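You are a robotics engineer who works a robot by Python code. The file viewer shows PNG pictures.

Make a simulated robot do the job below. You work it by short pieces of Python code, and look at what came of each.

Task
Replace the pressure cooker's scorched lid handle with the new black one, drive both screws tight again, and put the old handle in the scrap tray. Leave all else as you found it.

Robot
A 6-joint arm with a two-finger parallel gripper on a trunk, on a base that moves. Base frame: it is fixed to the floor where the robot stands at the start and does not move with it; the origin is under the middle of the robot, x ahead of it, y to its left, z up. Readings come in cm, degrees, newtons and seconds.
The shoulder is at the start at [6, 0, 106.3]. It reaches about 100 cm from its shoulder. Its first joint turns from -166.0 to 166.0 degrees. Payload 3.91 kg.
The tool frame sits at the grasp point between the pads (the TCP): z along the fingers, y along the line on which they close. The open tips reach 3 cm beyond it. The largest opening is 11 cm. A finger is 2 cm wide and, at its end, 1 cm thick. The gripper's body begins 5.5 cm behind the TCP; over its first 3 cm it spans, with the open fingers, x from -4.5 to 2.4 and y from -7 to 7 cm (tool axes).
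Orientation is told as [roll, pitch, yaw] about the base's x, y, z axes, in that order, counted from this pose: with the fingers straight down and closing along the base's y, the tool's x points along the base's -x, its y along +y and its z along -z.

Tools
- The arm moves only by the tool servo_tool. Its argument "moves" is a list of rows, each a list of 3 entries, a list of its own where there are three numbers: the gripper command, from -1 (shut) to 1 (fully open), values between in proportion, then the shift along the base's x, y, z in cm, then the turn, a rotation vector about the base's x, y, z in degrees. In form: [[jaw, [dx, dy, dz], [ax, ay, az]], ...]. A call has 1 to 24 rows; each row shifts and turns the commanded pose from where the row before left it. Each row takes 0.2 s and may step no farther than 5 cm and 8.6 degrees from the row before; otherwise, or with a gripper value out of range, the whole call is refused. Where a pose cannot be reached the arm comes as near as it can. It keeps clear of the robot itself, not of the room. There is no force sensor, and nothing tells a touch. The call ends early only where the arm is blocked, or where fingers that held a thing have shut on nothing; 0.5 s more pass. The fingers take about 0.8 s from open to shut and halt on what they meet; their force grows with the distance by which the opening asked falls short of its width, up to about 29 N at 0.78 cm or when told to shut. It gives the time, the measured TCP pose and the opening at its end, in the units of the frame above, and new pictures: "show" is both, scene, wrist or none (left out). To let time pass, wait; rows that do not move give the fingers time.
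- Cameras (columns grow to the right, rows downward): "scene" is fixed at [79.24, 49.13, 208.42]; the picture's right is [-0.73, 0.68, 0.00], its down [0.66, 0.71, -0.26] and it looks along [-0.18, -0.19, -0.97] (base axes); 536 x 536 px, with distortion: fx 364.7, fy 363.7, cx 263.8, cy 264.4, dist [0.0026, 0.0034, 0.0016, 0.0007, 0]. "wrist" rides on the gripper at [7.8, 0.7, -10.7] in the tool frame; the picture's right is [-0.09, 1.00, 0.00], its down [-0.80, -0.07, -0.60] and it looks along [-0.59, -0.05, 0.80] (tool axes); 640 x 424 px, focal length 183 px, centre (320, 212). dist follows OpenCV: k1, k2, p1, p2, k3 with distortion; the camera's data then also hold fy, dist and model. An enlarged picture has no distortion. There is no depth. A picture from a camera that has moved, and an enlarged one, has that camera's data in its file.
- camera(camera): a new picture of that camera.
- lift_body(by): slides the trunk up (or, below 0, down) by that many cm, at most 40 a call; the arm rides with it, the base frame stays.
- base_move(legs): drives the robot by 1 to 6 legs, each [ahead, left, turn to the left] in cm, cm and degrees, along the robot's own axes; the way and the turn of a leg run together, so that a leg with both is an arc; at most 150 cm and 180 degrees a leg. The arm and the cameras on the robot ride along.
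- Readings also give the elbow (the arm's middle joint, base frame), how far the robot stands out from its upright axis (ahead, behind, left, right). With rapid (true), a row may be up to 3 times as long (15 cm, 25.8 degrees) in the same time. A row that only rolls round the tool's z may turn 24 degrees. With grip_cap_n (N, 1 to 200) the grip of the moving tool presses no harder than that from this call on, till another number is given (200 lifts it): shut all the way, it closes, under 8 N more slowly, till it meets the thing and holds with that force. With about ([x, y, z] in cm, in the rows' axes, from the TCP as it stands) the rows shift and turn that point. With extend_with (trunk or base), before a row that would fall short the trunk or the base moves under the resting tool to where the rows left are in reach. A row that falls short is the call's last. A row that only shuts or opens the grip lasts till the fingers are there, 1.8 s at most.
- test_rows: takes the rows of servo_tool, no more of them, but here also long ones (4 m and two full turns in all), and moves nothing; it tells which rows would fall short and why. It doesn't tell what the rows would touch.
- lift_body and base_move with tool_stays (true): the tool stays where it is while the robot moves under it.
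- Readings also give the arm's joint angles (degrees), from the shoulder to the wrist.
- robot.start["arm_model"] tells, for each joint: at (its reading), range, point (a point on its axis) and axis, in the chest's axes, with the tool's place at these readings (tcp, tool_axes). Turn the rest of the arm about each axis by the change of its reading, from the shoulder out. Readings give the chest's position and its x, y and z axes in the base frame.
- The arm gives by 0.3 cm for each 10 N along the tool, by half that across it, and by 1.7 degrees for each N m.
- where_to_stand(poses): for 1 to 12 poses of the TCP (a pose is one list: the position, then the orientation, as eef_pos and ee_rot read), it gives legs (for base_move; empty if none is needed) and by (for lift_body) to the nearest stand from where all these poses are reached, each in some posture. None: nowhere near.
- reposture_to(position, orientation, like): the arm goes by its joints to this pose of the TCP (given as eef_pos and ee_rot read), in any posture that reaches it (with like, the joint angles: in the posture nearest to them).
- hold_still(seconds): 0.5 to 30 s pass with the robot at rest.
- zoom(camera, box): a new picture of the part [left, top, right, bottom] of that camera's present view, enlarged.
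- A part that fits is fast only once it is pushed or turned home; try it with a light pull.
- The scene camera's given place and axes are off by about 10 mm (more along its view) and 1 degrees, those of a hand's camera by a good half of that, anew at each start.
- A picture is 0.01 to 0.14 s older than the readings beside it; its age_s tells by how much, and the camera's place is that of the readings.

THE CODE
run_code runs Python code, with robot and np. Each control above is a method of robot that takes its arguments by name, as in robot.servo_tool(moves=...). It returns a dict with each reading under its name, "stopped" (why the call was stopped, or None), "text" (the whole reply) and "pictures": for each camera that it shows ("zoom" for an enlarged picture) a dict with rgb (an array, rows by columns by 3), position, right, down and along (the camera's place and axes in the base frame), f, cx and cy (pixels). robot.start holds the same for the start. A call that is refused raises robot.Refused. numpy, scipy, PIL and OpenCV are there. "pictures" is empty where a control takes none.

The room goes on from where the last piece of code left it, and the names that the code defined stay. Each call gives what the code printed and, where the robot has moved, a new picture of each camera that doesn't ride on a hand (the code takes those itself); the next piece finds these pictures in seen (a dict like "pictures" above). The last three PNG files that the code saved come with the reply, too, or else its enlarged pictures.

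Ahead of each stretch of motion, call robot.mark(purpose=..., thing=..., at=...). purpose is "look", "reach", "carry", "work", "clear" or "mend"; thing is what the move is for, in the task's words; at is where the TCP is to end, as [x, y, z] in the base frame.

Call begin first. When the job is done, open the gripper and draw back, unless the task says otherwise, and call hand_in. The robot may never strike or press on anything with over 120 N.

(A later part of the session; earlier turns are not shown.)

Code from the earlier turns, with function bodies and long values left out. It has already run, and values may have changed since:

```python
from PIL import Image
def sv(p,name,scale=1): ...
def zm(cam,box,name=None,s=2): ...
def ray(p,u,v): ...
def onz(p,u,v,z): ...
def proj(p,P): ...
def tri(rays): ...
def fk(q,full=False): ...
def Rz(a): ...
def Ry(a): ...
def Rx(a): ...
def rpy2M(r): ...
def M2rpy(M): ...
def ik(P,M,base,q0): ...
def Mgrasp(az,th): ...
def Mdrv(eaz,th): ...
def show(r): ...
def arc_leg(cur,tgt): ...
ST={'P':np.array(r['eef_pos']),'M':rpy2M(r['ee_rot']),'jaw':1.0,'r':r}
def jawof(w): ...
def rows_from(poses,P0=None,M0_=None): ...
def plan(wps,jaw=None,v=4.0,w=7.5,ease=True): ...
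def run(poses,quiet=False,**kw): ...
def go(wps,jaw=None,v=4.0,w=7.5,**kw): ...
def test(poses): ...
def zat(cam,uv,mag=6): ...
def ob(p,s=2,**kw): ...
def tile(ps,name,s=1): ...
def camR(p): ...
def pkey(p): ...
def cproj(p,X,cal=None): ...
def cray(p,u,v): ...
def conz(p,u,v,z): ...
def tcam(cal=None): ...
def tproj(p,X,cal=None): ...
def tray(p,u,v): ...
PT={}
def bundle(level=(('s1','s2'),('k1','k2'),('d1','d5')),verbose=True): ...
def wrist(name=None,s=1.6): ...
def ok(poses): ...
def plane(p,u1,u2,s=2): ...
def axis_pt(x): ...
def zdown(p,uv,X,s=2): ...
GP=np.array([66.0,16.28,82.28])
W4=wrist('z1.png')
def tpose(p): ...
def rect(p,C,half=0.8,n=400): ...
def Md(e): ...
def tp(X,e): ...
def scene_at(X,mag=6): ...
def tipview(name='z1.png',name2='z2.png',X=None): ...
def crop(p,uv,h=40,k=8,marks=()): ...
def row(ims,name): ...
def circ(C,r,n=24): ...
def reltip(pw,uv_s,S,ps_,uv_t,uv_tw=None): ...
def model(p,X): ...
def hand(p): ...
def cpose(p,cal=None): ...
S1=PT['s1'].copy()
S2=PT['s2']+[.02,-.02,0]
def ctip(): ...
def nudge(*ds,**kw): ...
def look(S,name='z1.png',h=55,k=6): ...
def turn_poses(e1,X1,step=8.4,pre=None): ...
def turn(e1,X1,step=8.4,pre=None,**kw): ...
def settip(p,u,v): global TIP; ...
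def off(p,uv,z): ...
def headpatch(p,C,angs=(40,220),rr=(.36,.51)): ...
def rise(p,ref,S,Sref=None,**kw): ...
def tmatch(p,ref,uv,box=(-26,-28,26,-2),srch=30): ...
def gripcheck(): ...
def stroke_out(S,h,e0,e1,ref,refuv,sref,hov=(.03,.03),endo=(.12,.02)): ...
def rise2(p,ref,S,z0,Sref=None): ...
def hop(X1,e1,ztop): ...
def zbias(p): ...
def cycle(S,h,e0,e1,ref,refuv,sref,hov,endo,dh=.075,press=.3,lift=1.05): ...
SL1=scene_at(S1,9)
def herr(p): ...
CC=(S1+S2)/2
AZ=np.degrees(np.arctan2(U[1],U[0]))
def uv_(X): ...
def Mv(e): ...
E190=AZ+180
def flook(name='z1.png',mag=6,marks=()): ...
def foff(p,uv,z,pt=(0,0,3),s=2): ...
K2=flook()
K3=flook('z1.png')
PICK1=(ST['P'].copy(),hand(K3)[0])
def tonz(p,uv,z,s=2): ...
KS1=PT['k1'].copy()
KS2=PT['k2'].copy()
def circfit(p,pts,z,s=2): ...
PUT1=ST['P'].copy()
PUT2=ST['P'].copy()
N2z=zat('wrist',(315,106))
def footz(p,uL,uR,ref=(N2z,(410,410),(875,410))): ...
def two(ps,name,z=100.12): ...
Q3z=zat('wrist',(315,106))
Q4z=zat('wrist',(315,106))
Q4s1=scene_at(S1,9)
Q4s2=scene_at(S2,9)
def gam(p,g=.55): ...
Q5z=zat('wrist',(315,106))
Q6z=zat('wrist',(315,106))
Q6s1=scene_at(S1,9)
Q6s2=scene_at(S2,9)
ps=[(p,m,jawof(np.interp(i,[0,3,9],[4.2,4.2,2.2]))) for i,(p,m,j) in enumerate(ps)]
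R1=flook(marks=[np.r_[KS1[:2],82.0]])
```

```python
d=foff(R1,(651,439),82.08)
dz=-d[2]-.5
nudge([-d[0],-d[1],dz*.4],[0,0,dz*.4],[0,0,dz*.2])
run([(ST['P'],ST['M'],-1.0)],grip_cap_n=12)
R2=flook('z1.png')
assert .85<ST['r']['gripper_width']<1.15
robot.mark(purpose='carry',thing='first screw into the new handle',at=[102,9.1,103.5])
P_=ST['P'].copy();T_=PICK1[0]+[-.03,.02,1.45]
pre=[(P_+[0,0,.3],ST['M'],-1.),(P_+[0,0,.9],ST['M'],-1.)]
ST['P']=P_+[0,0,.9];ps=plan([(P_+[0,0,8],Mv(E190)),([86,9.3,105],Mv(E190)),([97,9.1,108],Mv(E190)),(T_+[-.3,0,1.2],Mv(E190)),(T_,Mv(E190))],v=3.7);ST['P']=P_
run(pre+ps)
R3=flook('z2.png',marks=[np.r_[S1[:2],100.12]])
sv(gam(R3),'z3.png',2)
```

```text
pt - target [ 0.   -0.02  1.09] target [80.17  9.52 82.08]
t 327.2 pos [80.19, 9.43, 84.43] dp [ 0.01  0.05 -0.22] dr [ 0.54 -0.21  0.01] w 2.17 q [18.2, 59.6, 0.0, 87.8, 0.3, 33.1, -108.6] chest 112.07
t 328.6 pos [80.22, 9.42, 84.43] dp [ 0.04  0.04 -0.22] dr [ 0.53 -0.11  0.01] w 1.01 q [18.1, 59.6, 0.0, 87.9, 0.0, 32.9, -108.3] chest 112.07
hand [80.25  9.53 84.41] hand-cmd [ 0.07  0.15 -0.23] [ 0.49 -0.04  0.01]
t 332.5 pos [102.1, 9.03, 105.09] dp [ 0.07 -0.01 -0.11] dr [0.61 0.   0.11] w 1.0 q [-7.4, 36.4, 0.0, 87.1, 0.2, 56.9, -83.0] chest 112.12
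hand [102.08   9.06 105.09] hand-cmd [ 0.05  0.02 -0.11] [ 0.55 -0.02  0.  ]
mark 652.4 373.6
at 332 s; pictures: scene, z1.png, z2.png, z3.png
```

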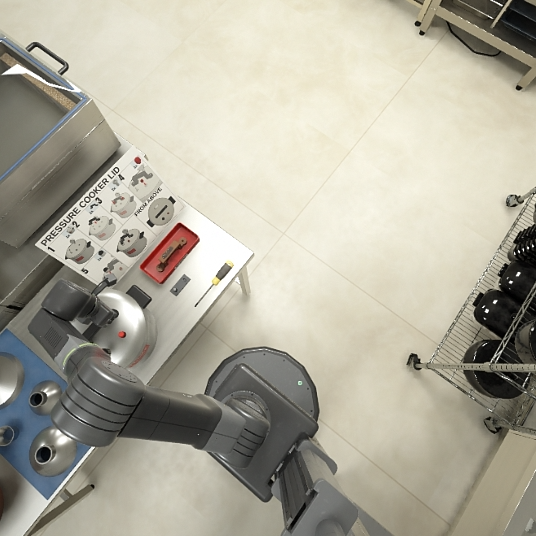

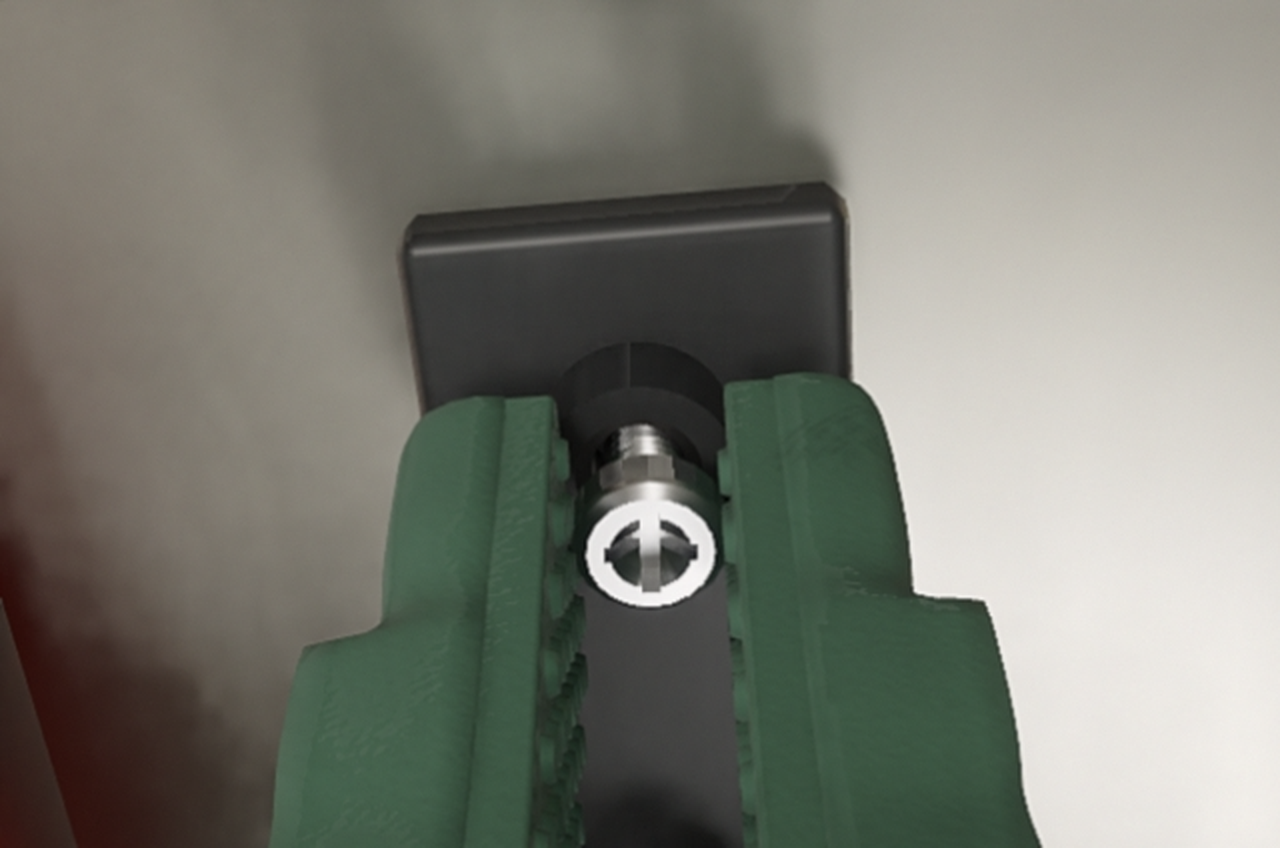

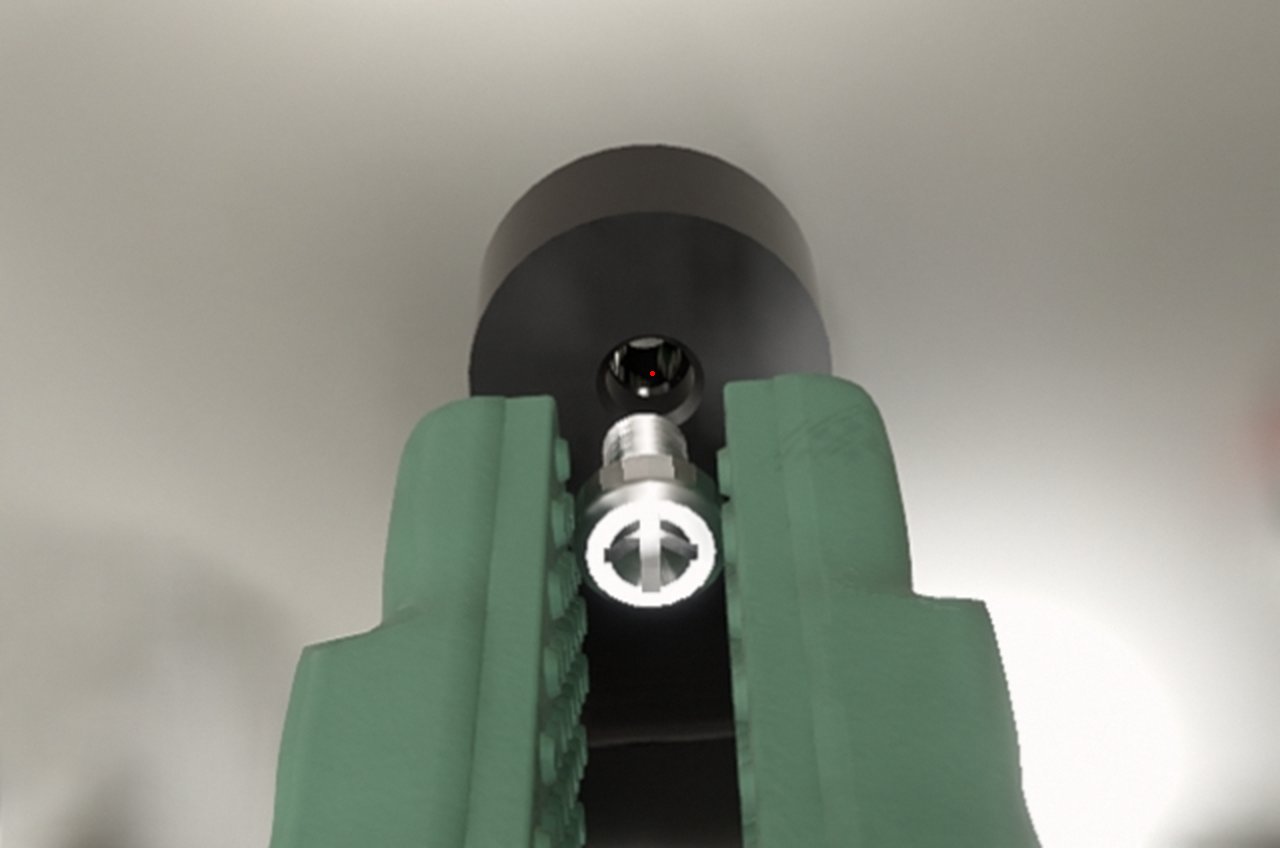

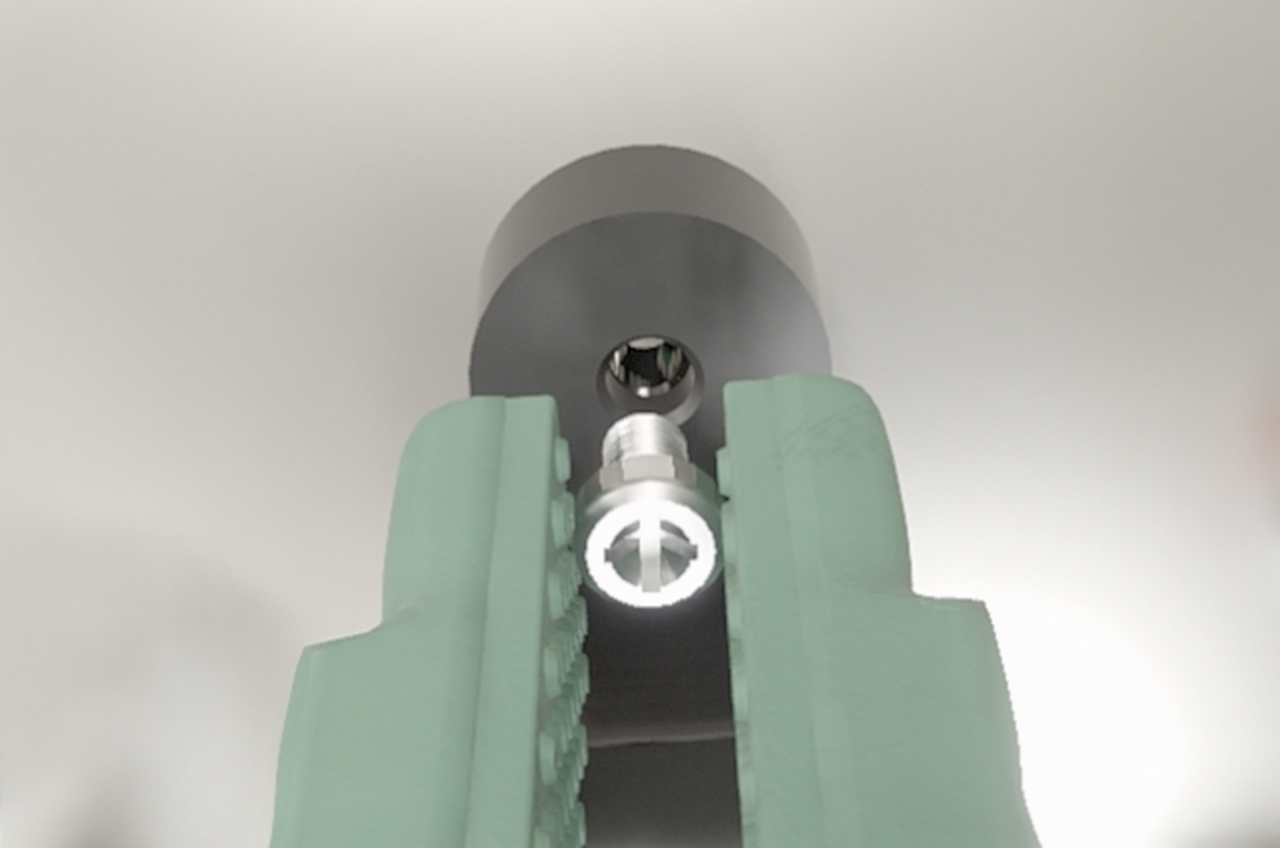

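```python
d=foff(R3,(649.5,383),100.12,pt=(.08,-.02,3.9))
nudge([-d[0],-d[1],-.45],[0,0,-.4],[0,0,-.3],[0,0,-.25],[0,0,-.15])
R4=flook('z1.png');sv(gam(R4,.7),'z1.png',2)
```

```text
pt - target [-0.06 -0.05  1.07] target [102.07   9.11 100.12]
t 333.6 pos [101.99, 9.03, 103.58] dp [-0.1  -0.06 -0.07] dr [ 0.51 -0.01  0.11] w 1.02 q [-7.4, 37.6, 0.0, 87.9, 0.2, 54.7, -82.9] chest 112.12
hand [102.01   9.14 103.61] hand-cmd [-0.08  0.05 -0.03] [ 0.42 -0.01  0.02]
at 334 s; pictures: scene, z1.png
```

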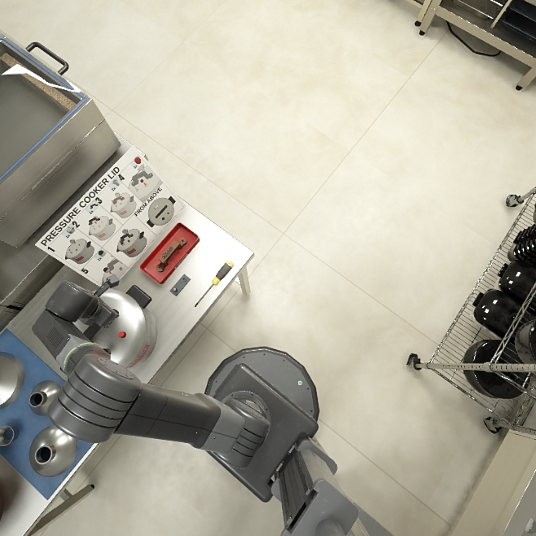

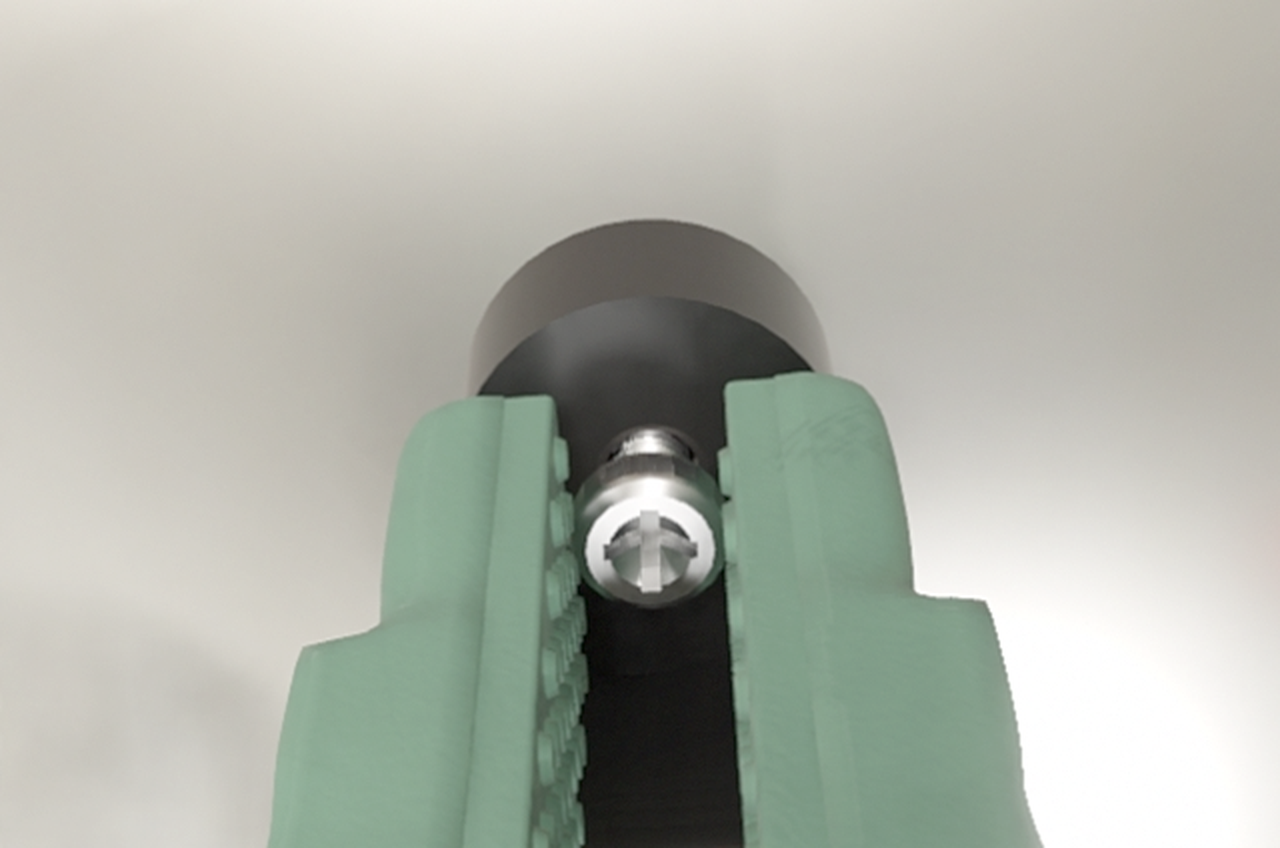

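```python
nudge([0,0,-.08])
R5=flook('z1.png')
robot.mark(purpose='clear',thing='first screw',at=[102,9.1,107])
run([(ST['P'],ST['M'],jawof(2.2))])
R6=flook('z1.png');tile([gam(R5,.7),gam(R6,.7),K3,K2],'z1.png')
```

```text
t 333.8 pos [101.99, 9.03, 103.58] dp [-0.1  -0.06  0.01] dr [ 0.31 -0.05 -0.09] w 1.01 q [-7.4, 37.7, 0.0, 88.0, 0.2, 54.6, -82.9] chest 112.13
hand [102.02   9.13 103.61] hand-cmd [-0.08  0.05  0.04] [ 0.3  -0.03 -0.05]
t 334.6 pos [102.18, 9.16, 103.32] dp [ 0.09  0.07 -0.25] dr [ 0.41 -0.03  0.01] w 2.21 q [-7.5, 37.8, 0.0, 88.1, 0.1, 54.5, -82.9] chest 112.11
hand [102.12   9.22 103.37] hand-cmd [ 0.02  0.13 -0.2 ] [ 0.44  0.   -0.01]
at 335 s; pictures: scene, z1.png
```

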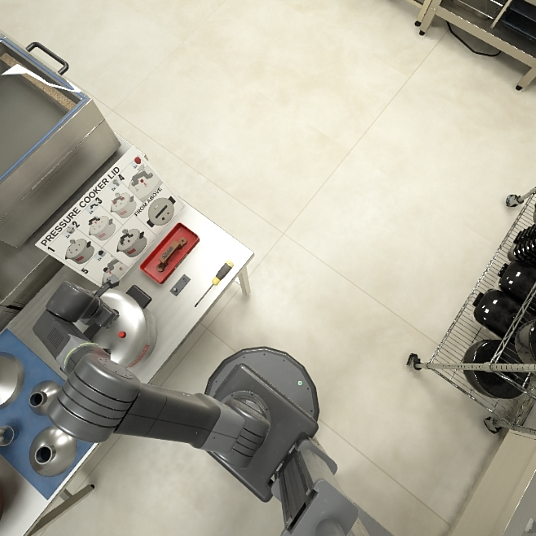

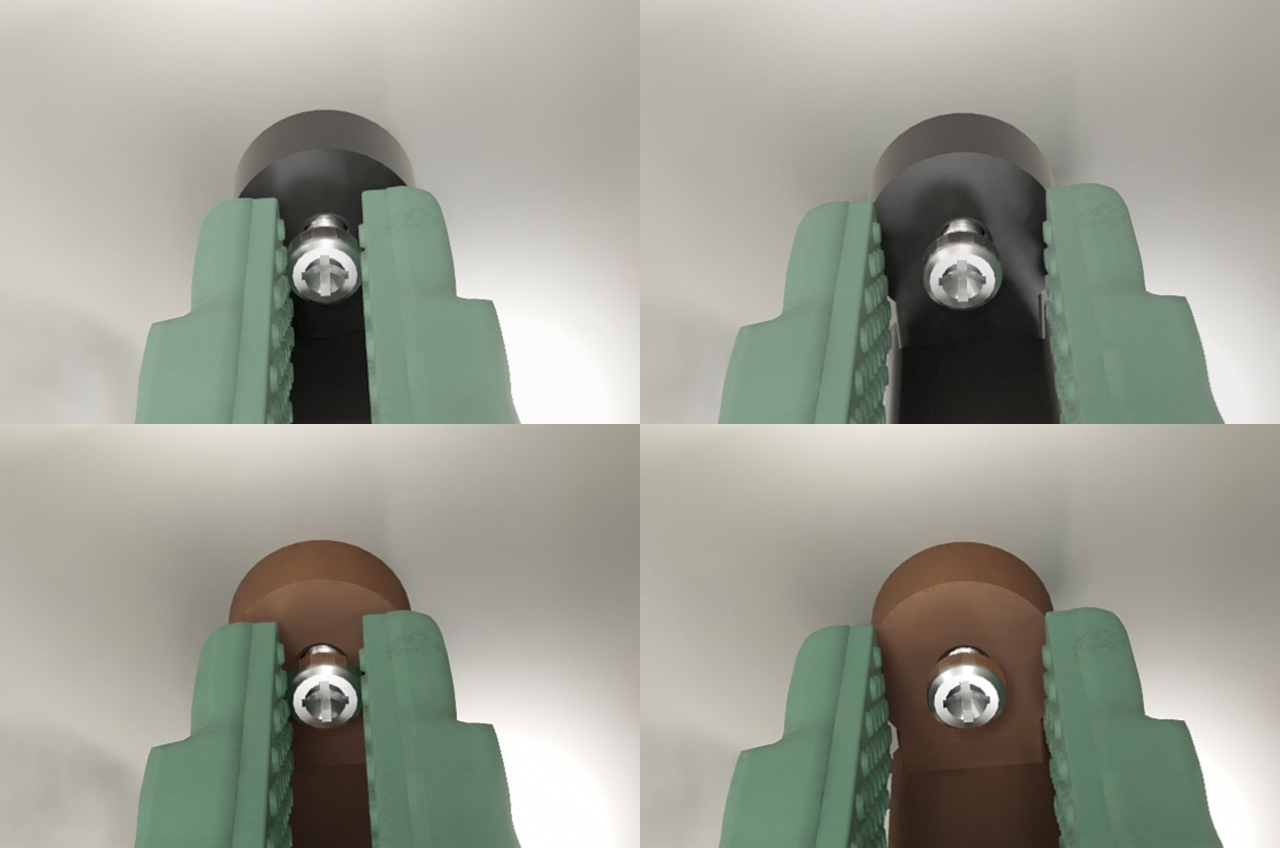

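```python
robot.mark(purpose='reach',thing='second screw in the stand',at=[84.85,10.2,84.5])
P_=ST['P'].copy()
pre=[(P_+[0,0,.7],ST['M'],ST['jaw'])];ST['P']=P_+[0,0,.7]
ps=plan([(P_+[-.2,0,2.8],Mv(E190)),([96,9.4,107.5],Mv(E190)),([86,10,105],Mv(E190)),([84.4,10.05,96],Mv(E190)),(PUT2+[-.05,0,1.4],Mv(E190))],v=3.7);ST['P']=P_
run(pre+ps)
T1=flook(marks=[np.r_[KS2[:2],82.08]])
```

```text
t 337.7 pos [85.06, 10.34, 85.96] dp [ 0.15  0.24 -0.22] dr [ 0.41 -0.03  0.01] w 2.21 q [12.7, 56.6, 0.0, 91.9, 0.0, 31.8, -103.0] chest 112.12
hand [85.02 10.36 86.02] hand-cmd [ 0.11  0.25 -0.16] [ 0.37 -0.    0.02]
mark 633.7 425.5
at 338 s; pictures: scene, z1.png
```

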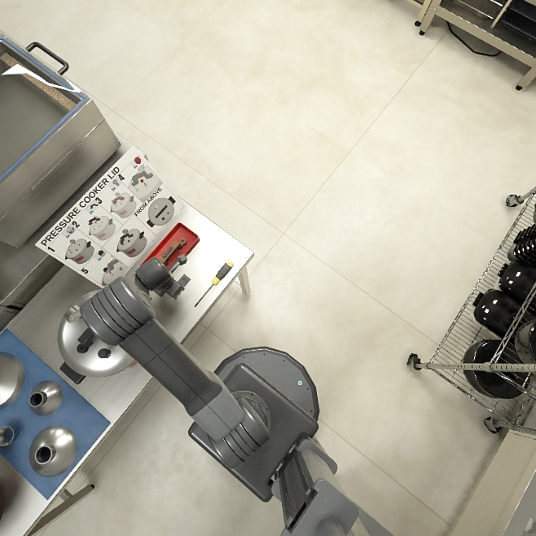

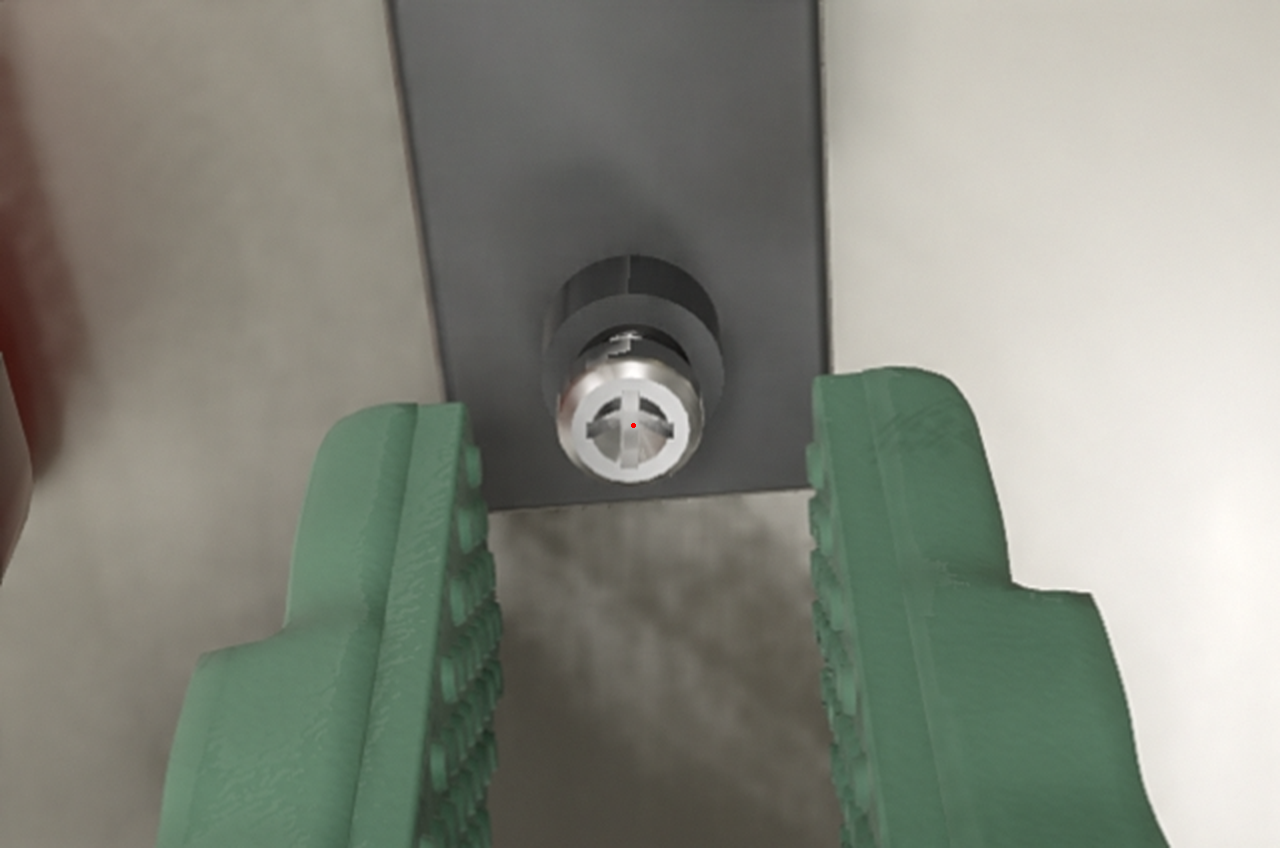

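```python
d=foff(T1,(630.5,430),82.08)
dz=-d[2]-.47
nudge([-d[0],-d[1],dz*.4],[0,0,dz*.4],[0,0,dz*.2])
run([(ST['P'],ST['M'],-1.0)])
T2=flook('z1.png')
assert .85<ST['r']['gripper_width']<1.15
robot.mark(purpose='carry',thing='second screw into the new handle',at=[114.4,11.3,103.5])
P_=ST['P'].copy();T_=np.r_[S2[:2]+[.02,-.06],105.2]
pre=[(P_+[0,0,.3],ST['M'],-1.),(P_+[0,0,.9],ST['M'],-1.)]
ST['P']=P_+[0,0,.9];ps=plan([(P_+[-.4,0,11],Mv(E190)),([87,10.3,106.5],Mv(165)),([101,11,111.5],Mv(95)),(T_+[0,0,5],Mv(AZ+10)),(T_+[0,0,2.5],Mv(AZ)),(T_,Mv(AZ))],v=3.7,w=8.2);ST['P']=P_
run(ok(pre+ps))
T3=flook('z2.png',marks=[np.r_[S2[:2],100.12]]);sv(gam(T3),'z2.png',2)
T3s1=scene_at(S1,9);T3s2=scene_at(S2,9);two([(T3s1,S1),(SL1,S1)],'z3.png')
```

```text
pt - target [0.15 0.15 0.94] target [84.87 10.23 82.08]
t 338.5 pos [84.73, 10.07, 84.65] dp [-0.03  0.12 -0.12] dr [ 0.41 -0.03  0.01] w 2.21 q [12.9, 58.5, 0.0, 91.1, 0.0, 30.7, -103.2] chest 112.12
t 339.7 pos [84.69, 10.04, 84.65] dp [-0.07  0.09 -0.12] dr [ 0.72 -0.08  0.11] w 1.0 q [13.0, 58.6, 0.0, 90.9, 0.1, 31.1, -103.4] chest 112.12
hand [84.77 10.17 84.65] hand-cmd [ 0.01  0.22 -0.12] [ 0.69 -0.13 -0.04]
every row is in reach
t 343.2 pos [97.55, 10.83, 110.82] dp [ 0.13 -0.06 -0.36] dr [ 0.21 -0.24 -0.35] w 1.0 q [-2.5, 28.7, 0.0, 87.9, 0.3, 63.4, -10.1] chest 112.01
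t 346.4 pos [114.36, 11.37, 104.99] dp [-0.05  0.16 -0.21] dr [-0.25  0.26 -0.29] w 1.0 q [-21.7, 37.5, 0.0, 85.3, -0.4, 57.0, 112.0] chest 112.01
hand [114.31  11.36 104.99] hand-cmd [-0.1   0.15 -0.21] [-0.27  0.25 -0.29]
mark 659.0 378.5
crop origin 218 210 k 5
crop origin 218 210 k 5
at 346 s; pictures: scene, z1.png, z2.png, z3.png
```

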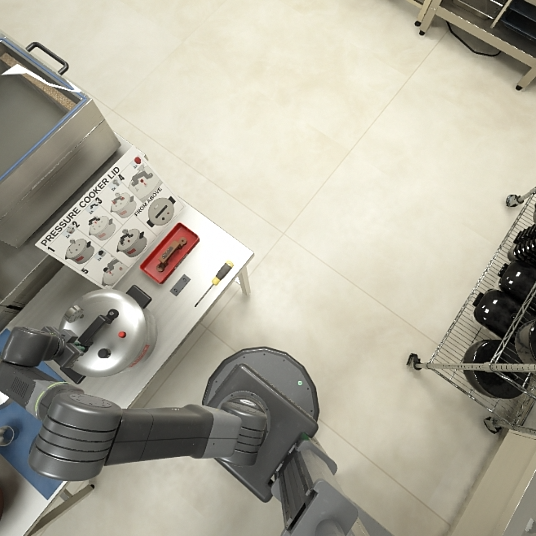

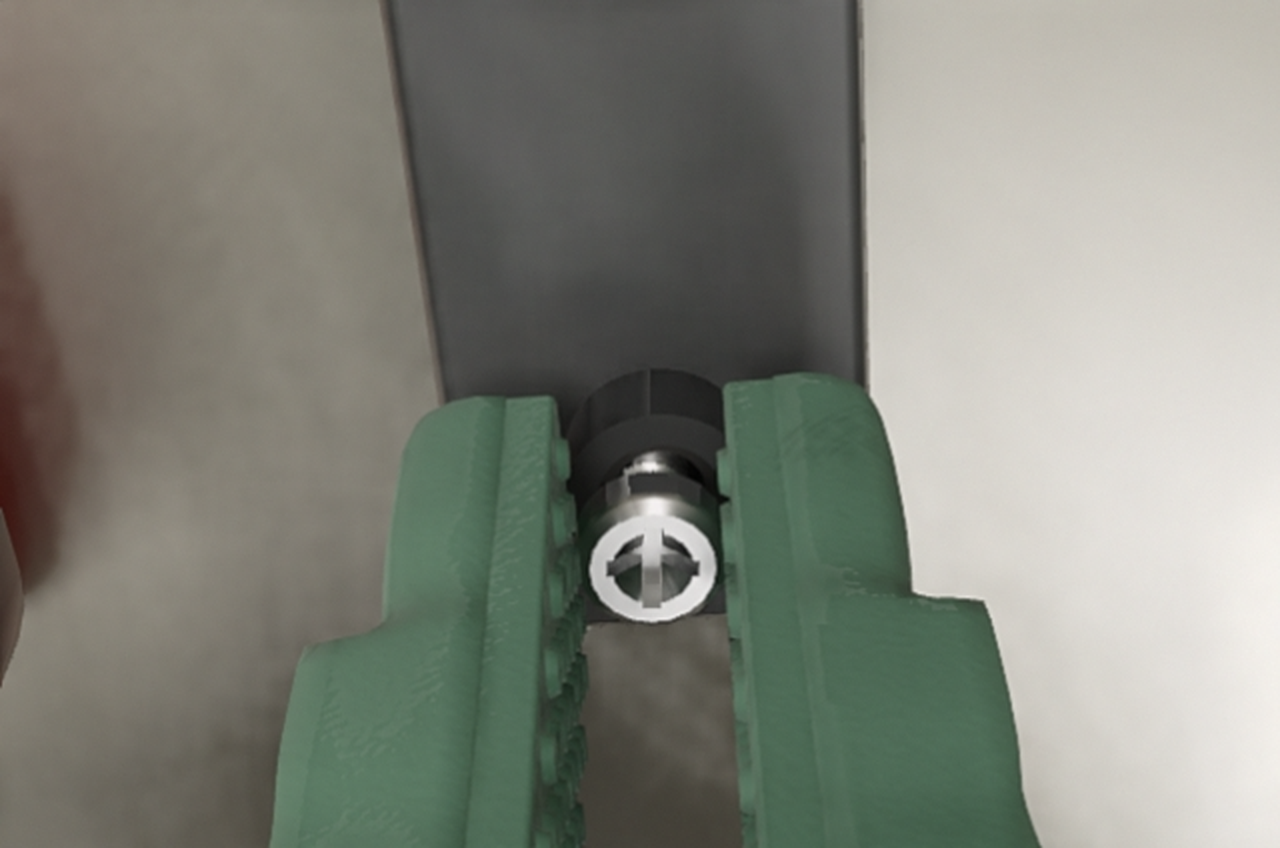

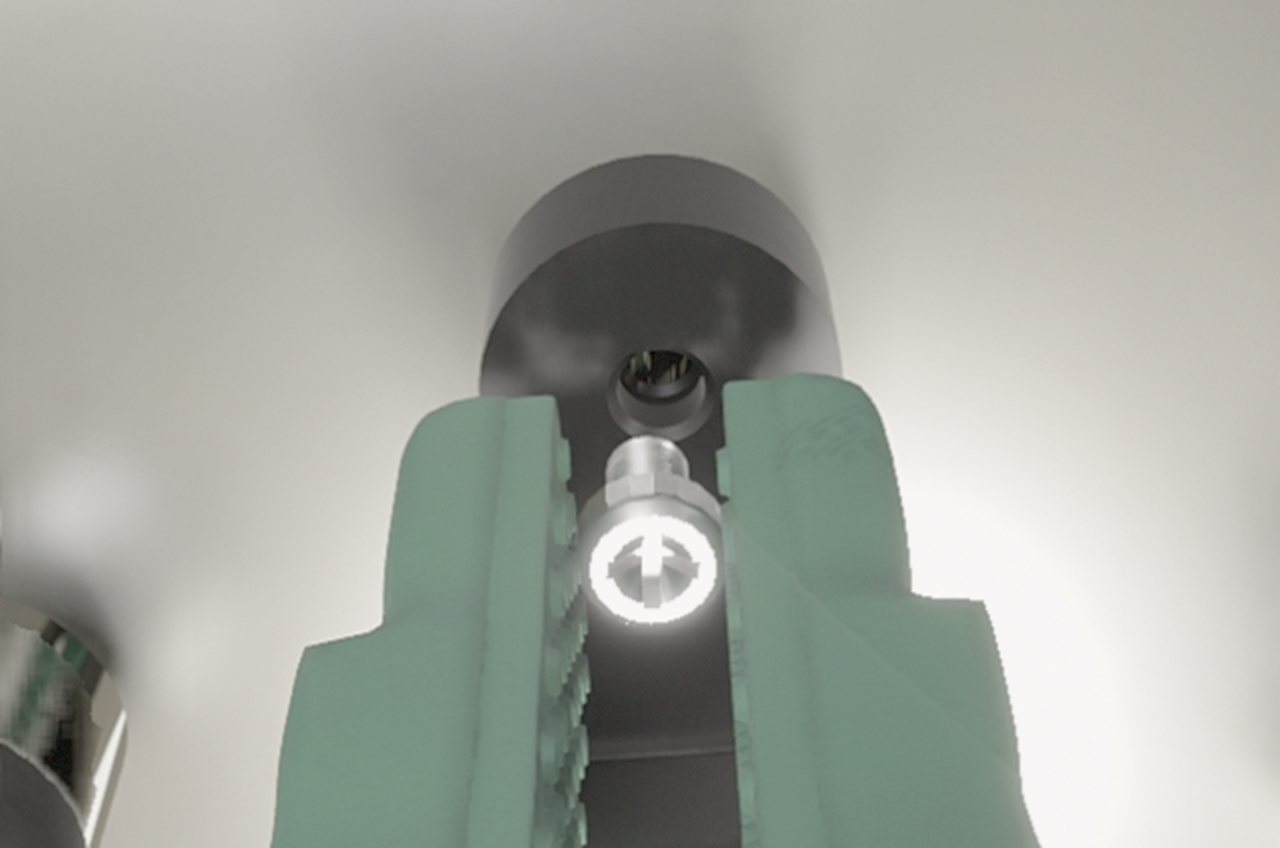

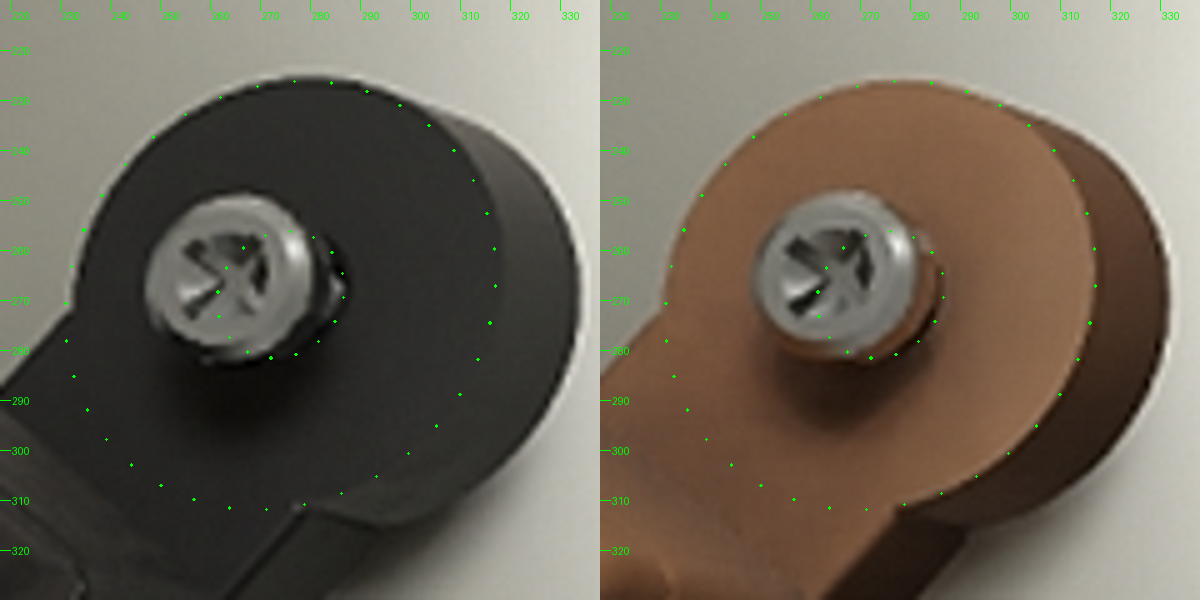

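```python
HD=tonz(T3,(653,569),2.55);print(HD)
d=foff(T3,(660.5,391),100.12,pt=HD+[.03,-.01,1.42])
nudge([-d[0],-d[1],-.35],[0,0,-.35],[0,0,-.3],[0,0,-.25],[0,0,-.17])
T4=flook('z1.png');sv(gam(T4,.7),'z1.png',2)
```

```text
[-0.16 -0.    2.55]
pt - target [-0.13  0.09  0.9 ] target [114.28  11.25 100.12]
t 347.4 pos [114.55, 11.15, 103.75] dp [ 0.01  0.03 -0.03] dr [-0.33  0.15 -0.19] w 1.0 q [-21.7, 38.8, 0.0, 85.4, -0.4, 55.5, 111.8] chest 112.0
hand [114.52  11.17 103.79] hand-cmd [-0.02  0.05  0.01] [-0.36  0.12 -0.18]
at 347 s; pictures: scene, z1.png
```

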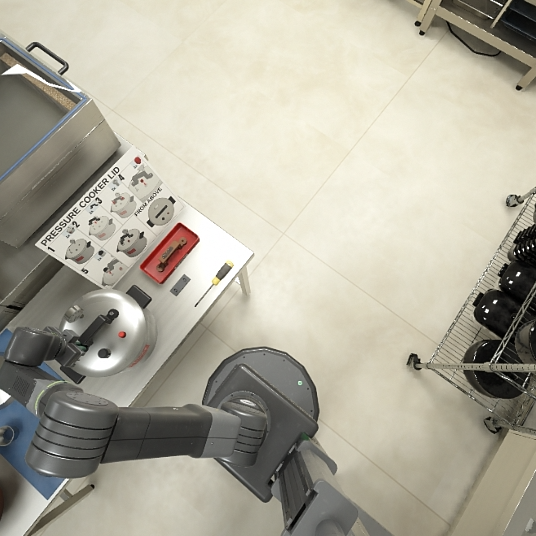

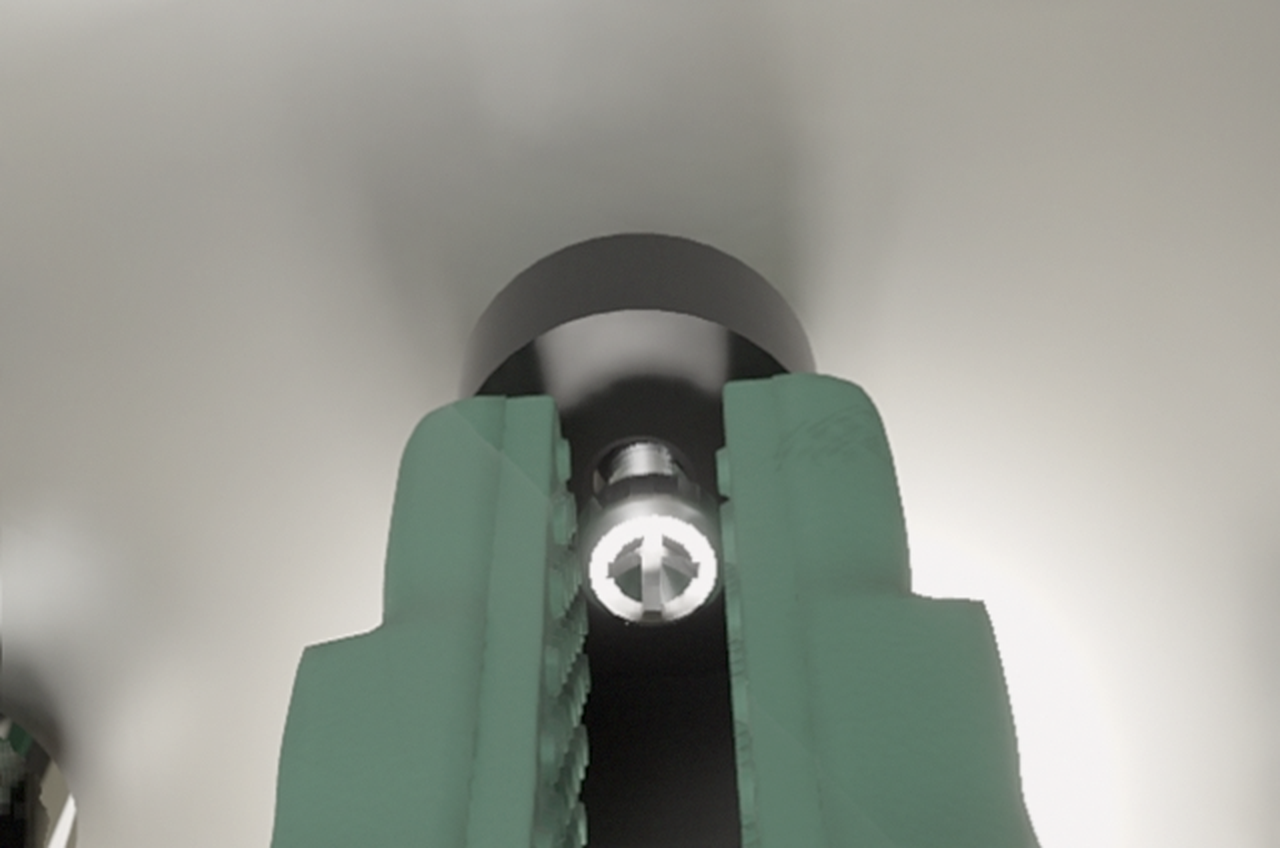

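```python
nudge([.02,.07,.03],[0,0,-.06])
T5=flook('z1.png')
robot.mark(purpose='clear',thing='second screw',at=[114.4,11.3,110])
run([(ST['P'],ST['M'],jawof(2.2))])
T6=flook('z1.png');row([crop(gam(p,.7),(322,235),100,2) for p in (T4,T5,T6)],'z1.png');row([crop(gam(p,.7),(322,235),100,2) for p in (K3,R5,R6)],'z2.png')
```

```text
t 347.9 pos [114.55, 11.19, 103.75] dp [-0.01 -0.    0.  ] dr [-0.43  0.13 -0.19] w 1.0 q [-21.8, 38.8, 0.0, 85.6, -0.4, 55.3, 112.0] chest 111.99
hand [114.5   11.19 103.8 ] hand-cmd [-0.06 -0.    0.05] [-0.43  0.1  -0.18]
t 348.7 pos [114.46, 11.23, 103.58] dp [-0.1   0.04 -0.17] dr [-0.44  0.23 -0.19] w 2.21 q [-21.8, 38.8, 0.0, 85.8, -0.4, 55.0, 112.0] chest 111.98
hand [114.45  11.23 103.59] hand-cmd [-0.11  0.04 -0.16] [-0.43  0.23 -0.2 ]
crop origin 222 135 k 2
crop origin 222 135 k 2
crop origin 222 135 k 2
crop origin 222 135 k 2
crop origin 222 135 k 2
crop origin 222 135 k 2
at 349 s; pictures: scene, z1.png, z2.png
```

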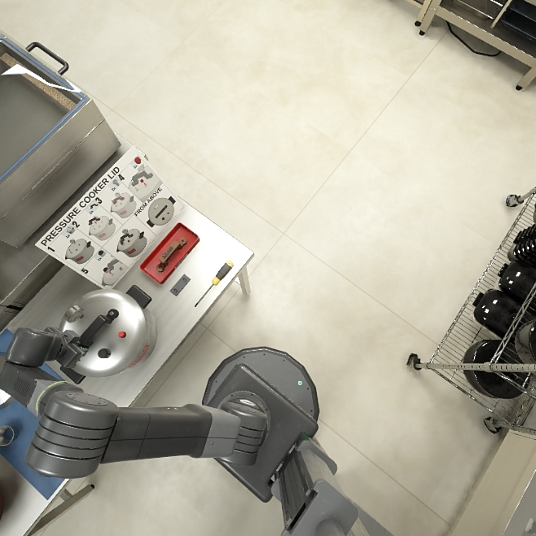

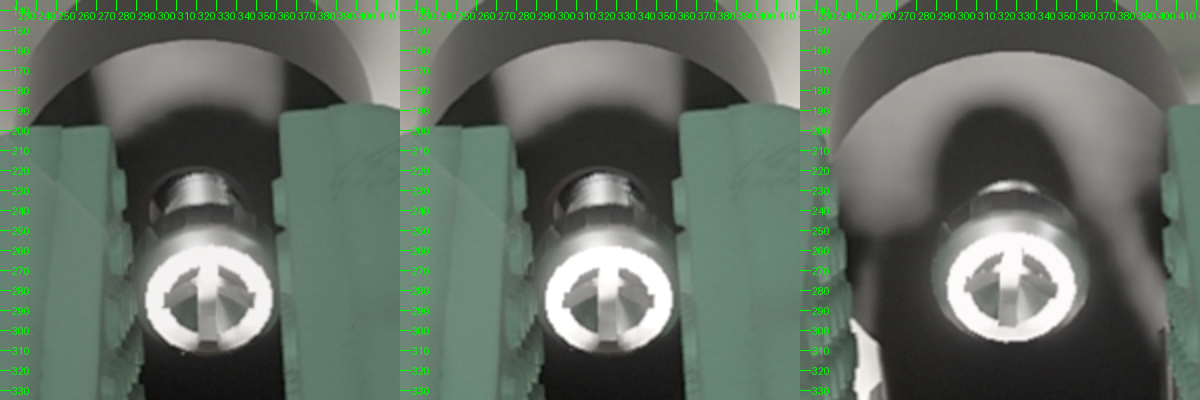

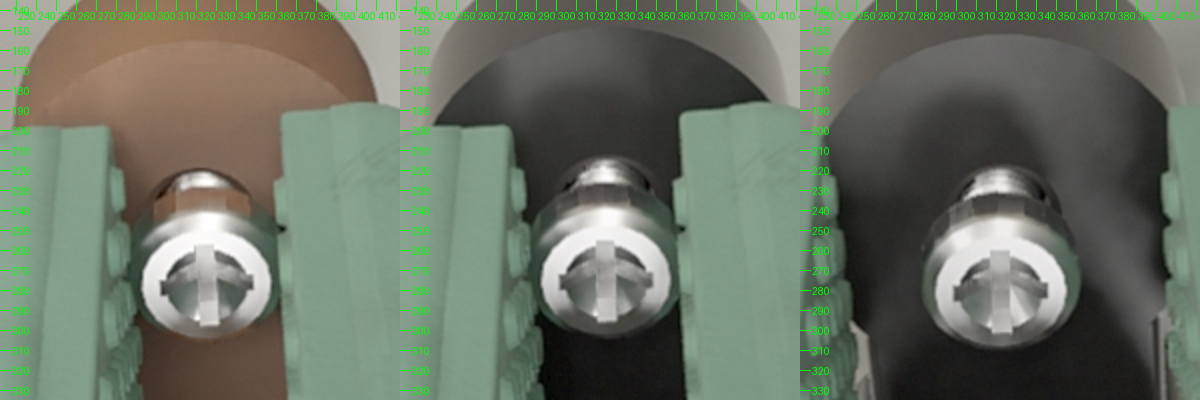

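```python
robot.mark(purpose='reach',thing='screwdriver',at=[float(x) for x in GP])
P_=ST['P'].copy()
pre=[(P_+[0,0,.7],ST['M'],ST['jaw'])];ST['P']=P_+[0,0,.7]
ps=plan([(P_+[0,0,5.5],Mv(AZ)),([106,11.5,112],Mv(AZ)),([84,14,108],Mdrv(AZ,-28)),([68,16,94],Mgrasp(9.9,31)),(GP+[.1,0,4],Mgrasp(9.9,23))],v=3.9);ST['P']=P_
ps=[(p,m,jawof(np.interp(i,[0,4,12],[2.2,2.2,5.0]))) for i,(p,m,j) in enumerate(ps)]
run(ok(pre+ps),grip_cap_n=200)
U1=zat('wrist',cproj(W4,[69,16.4,81.6]),2.2);sv(U1,'z1.png',2);herr(U1)
print(cproj(U1,PT['hang'])*2,cproj(U1,PT['tip'])*2)
U1s1=scene_at(S1,9);U1s2=scene_at(S2,9);two([(U1s1,S1),(U1s2,S2)],'z2.png')
Image.fromarray(np.hstack([rect(U1s1,S1+[0,0,.47]),rect(U1s2,S2+[0,0,.45]),rect(T6,conz(T6,327.5,278,100.98))])).save('z3.png')
```

```text
every row is in reach
t 353.7 pos [65.94, 16.4, 86.2] dp [-0.16  0.12 -0.08] dr [ 0.02 -0.1  -0.3 ] w 5.02 q [51.3, 80.6, 0.0, 48.4, 37.1, 108.1, 30.6] chest 112.07
hand [65.99 16.37 86.25] hand-cmd [-0.11  0.09 -0.03] [ 0.04 -0.04 -0.26]
[628.91 684.49] [619.31 173.09]
crop origin 218 210 k 5
crop origin 217 211 k 5
at 354 s; pictures: scene, z1.png, z2.png, z3.png
```

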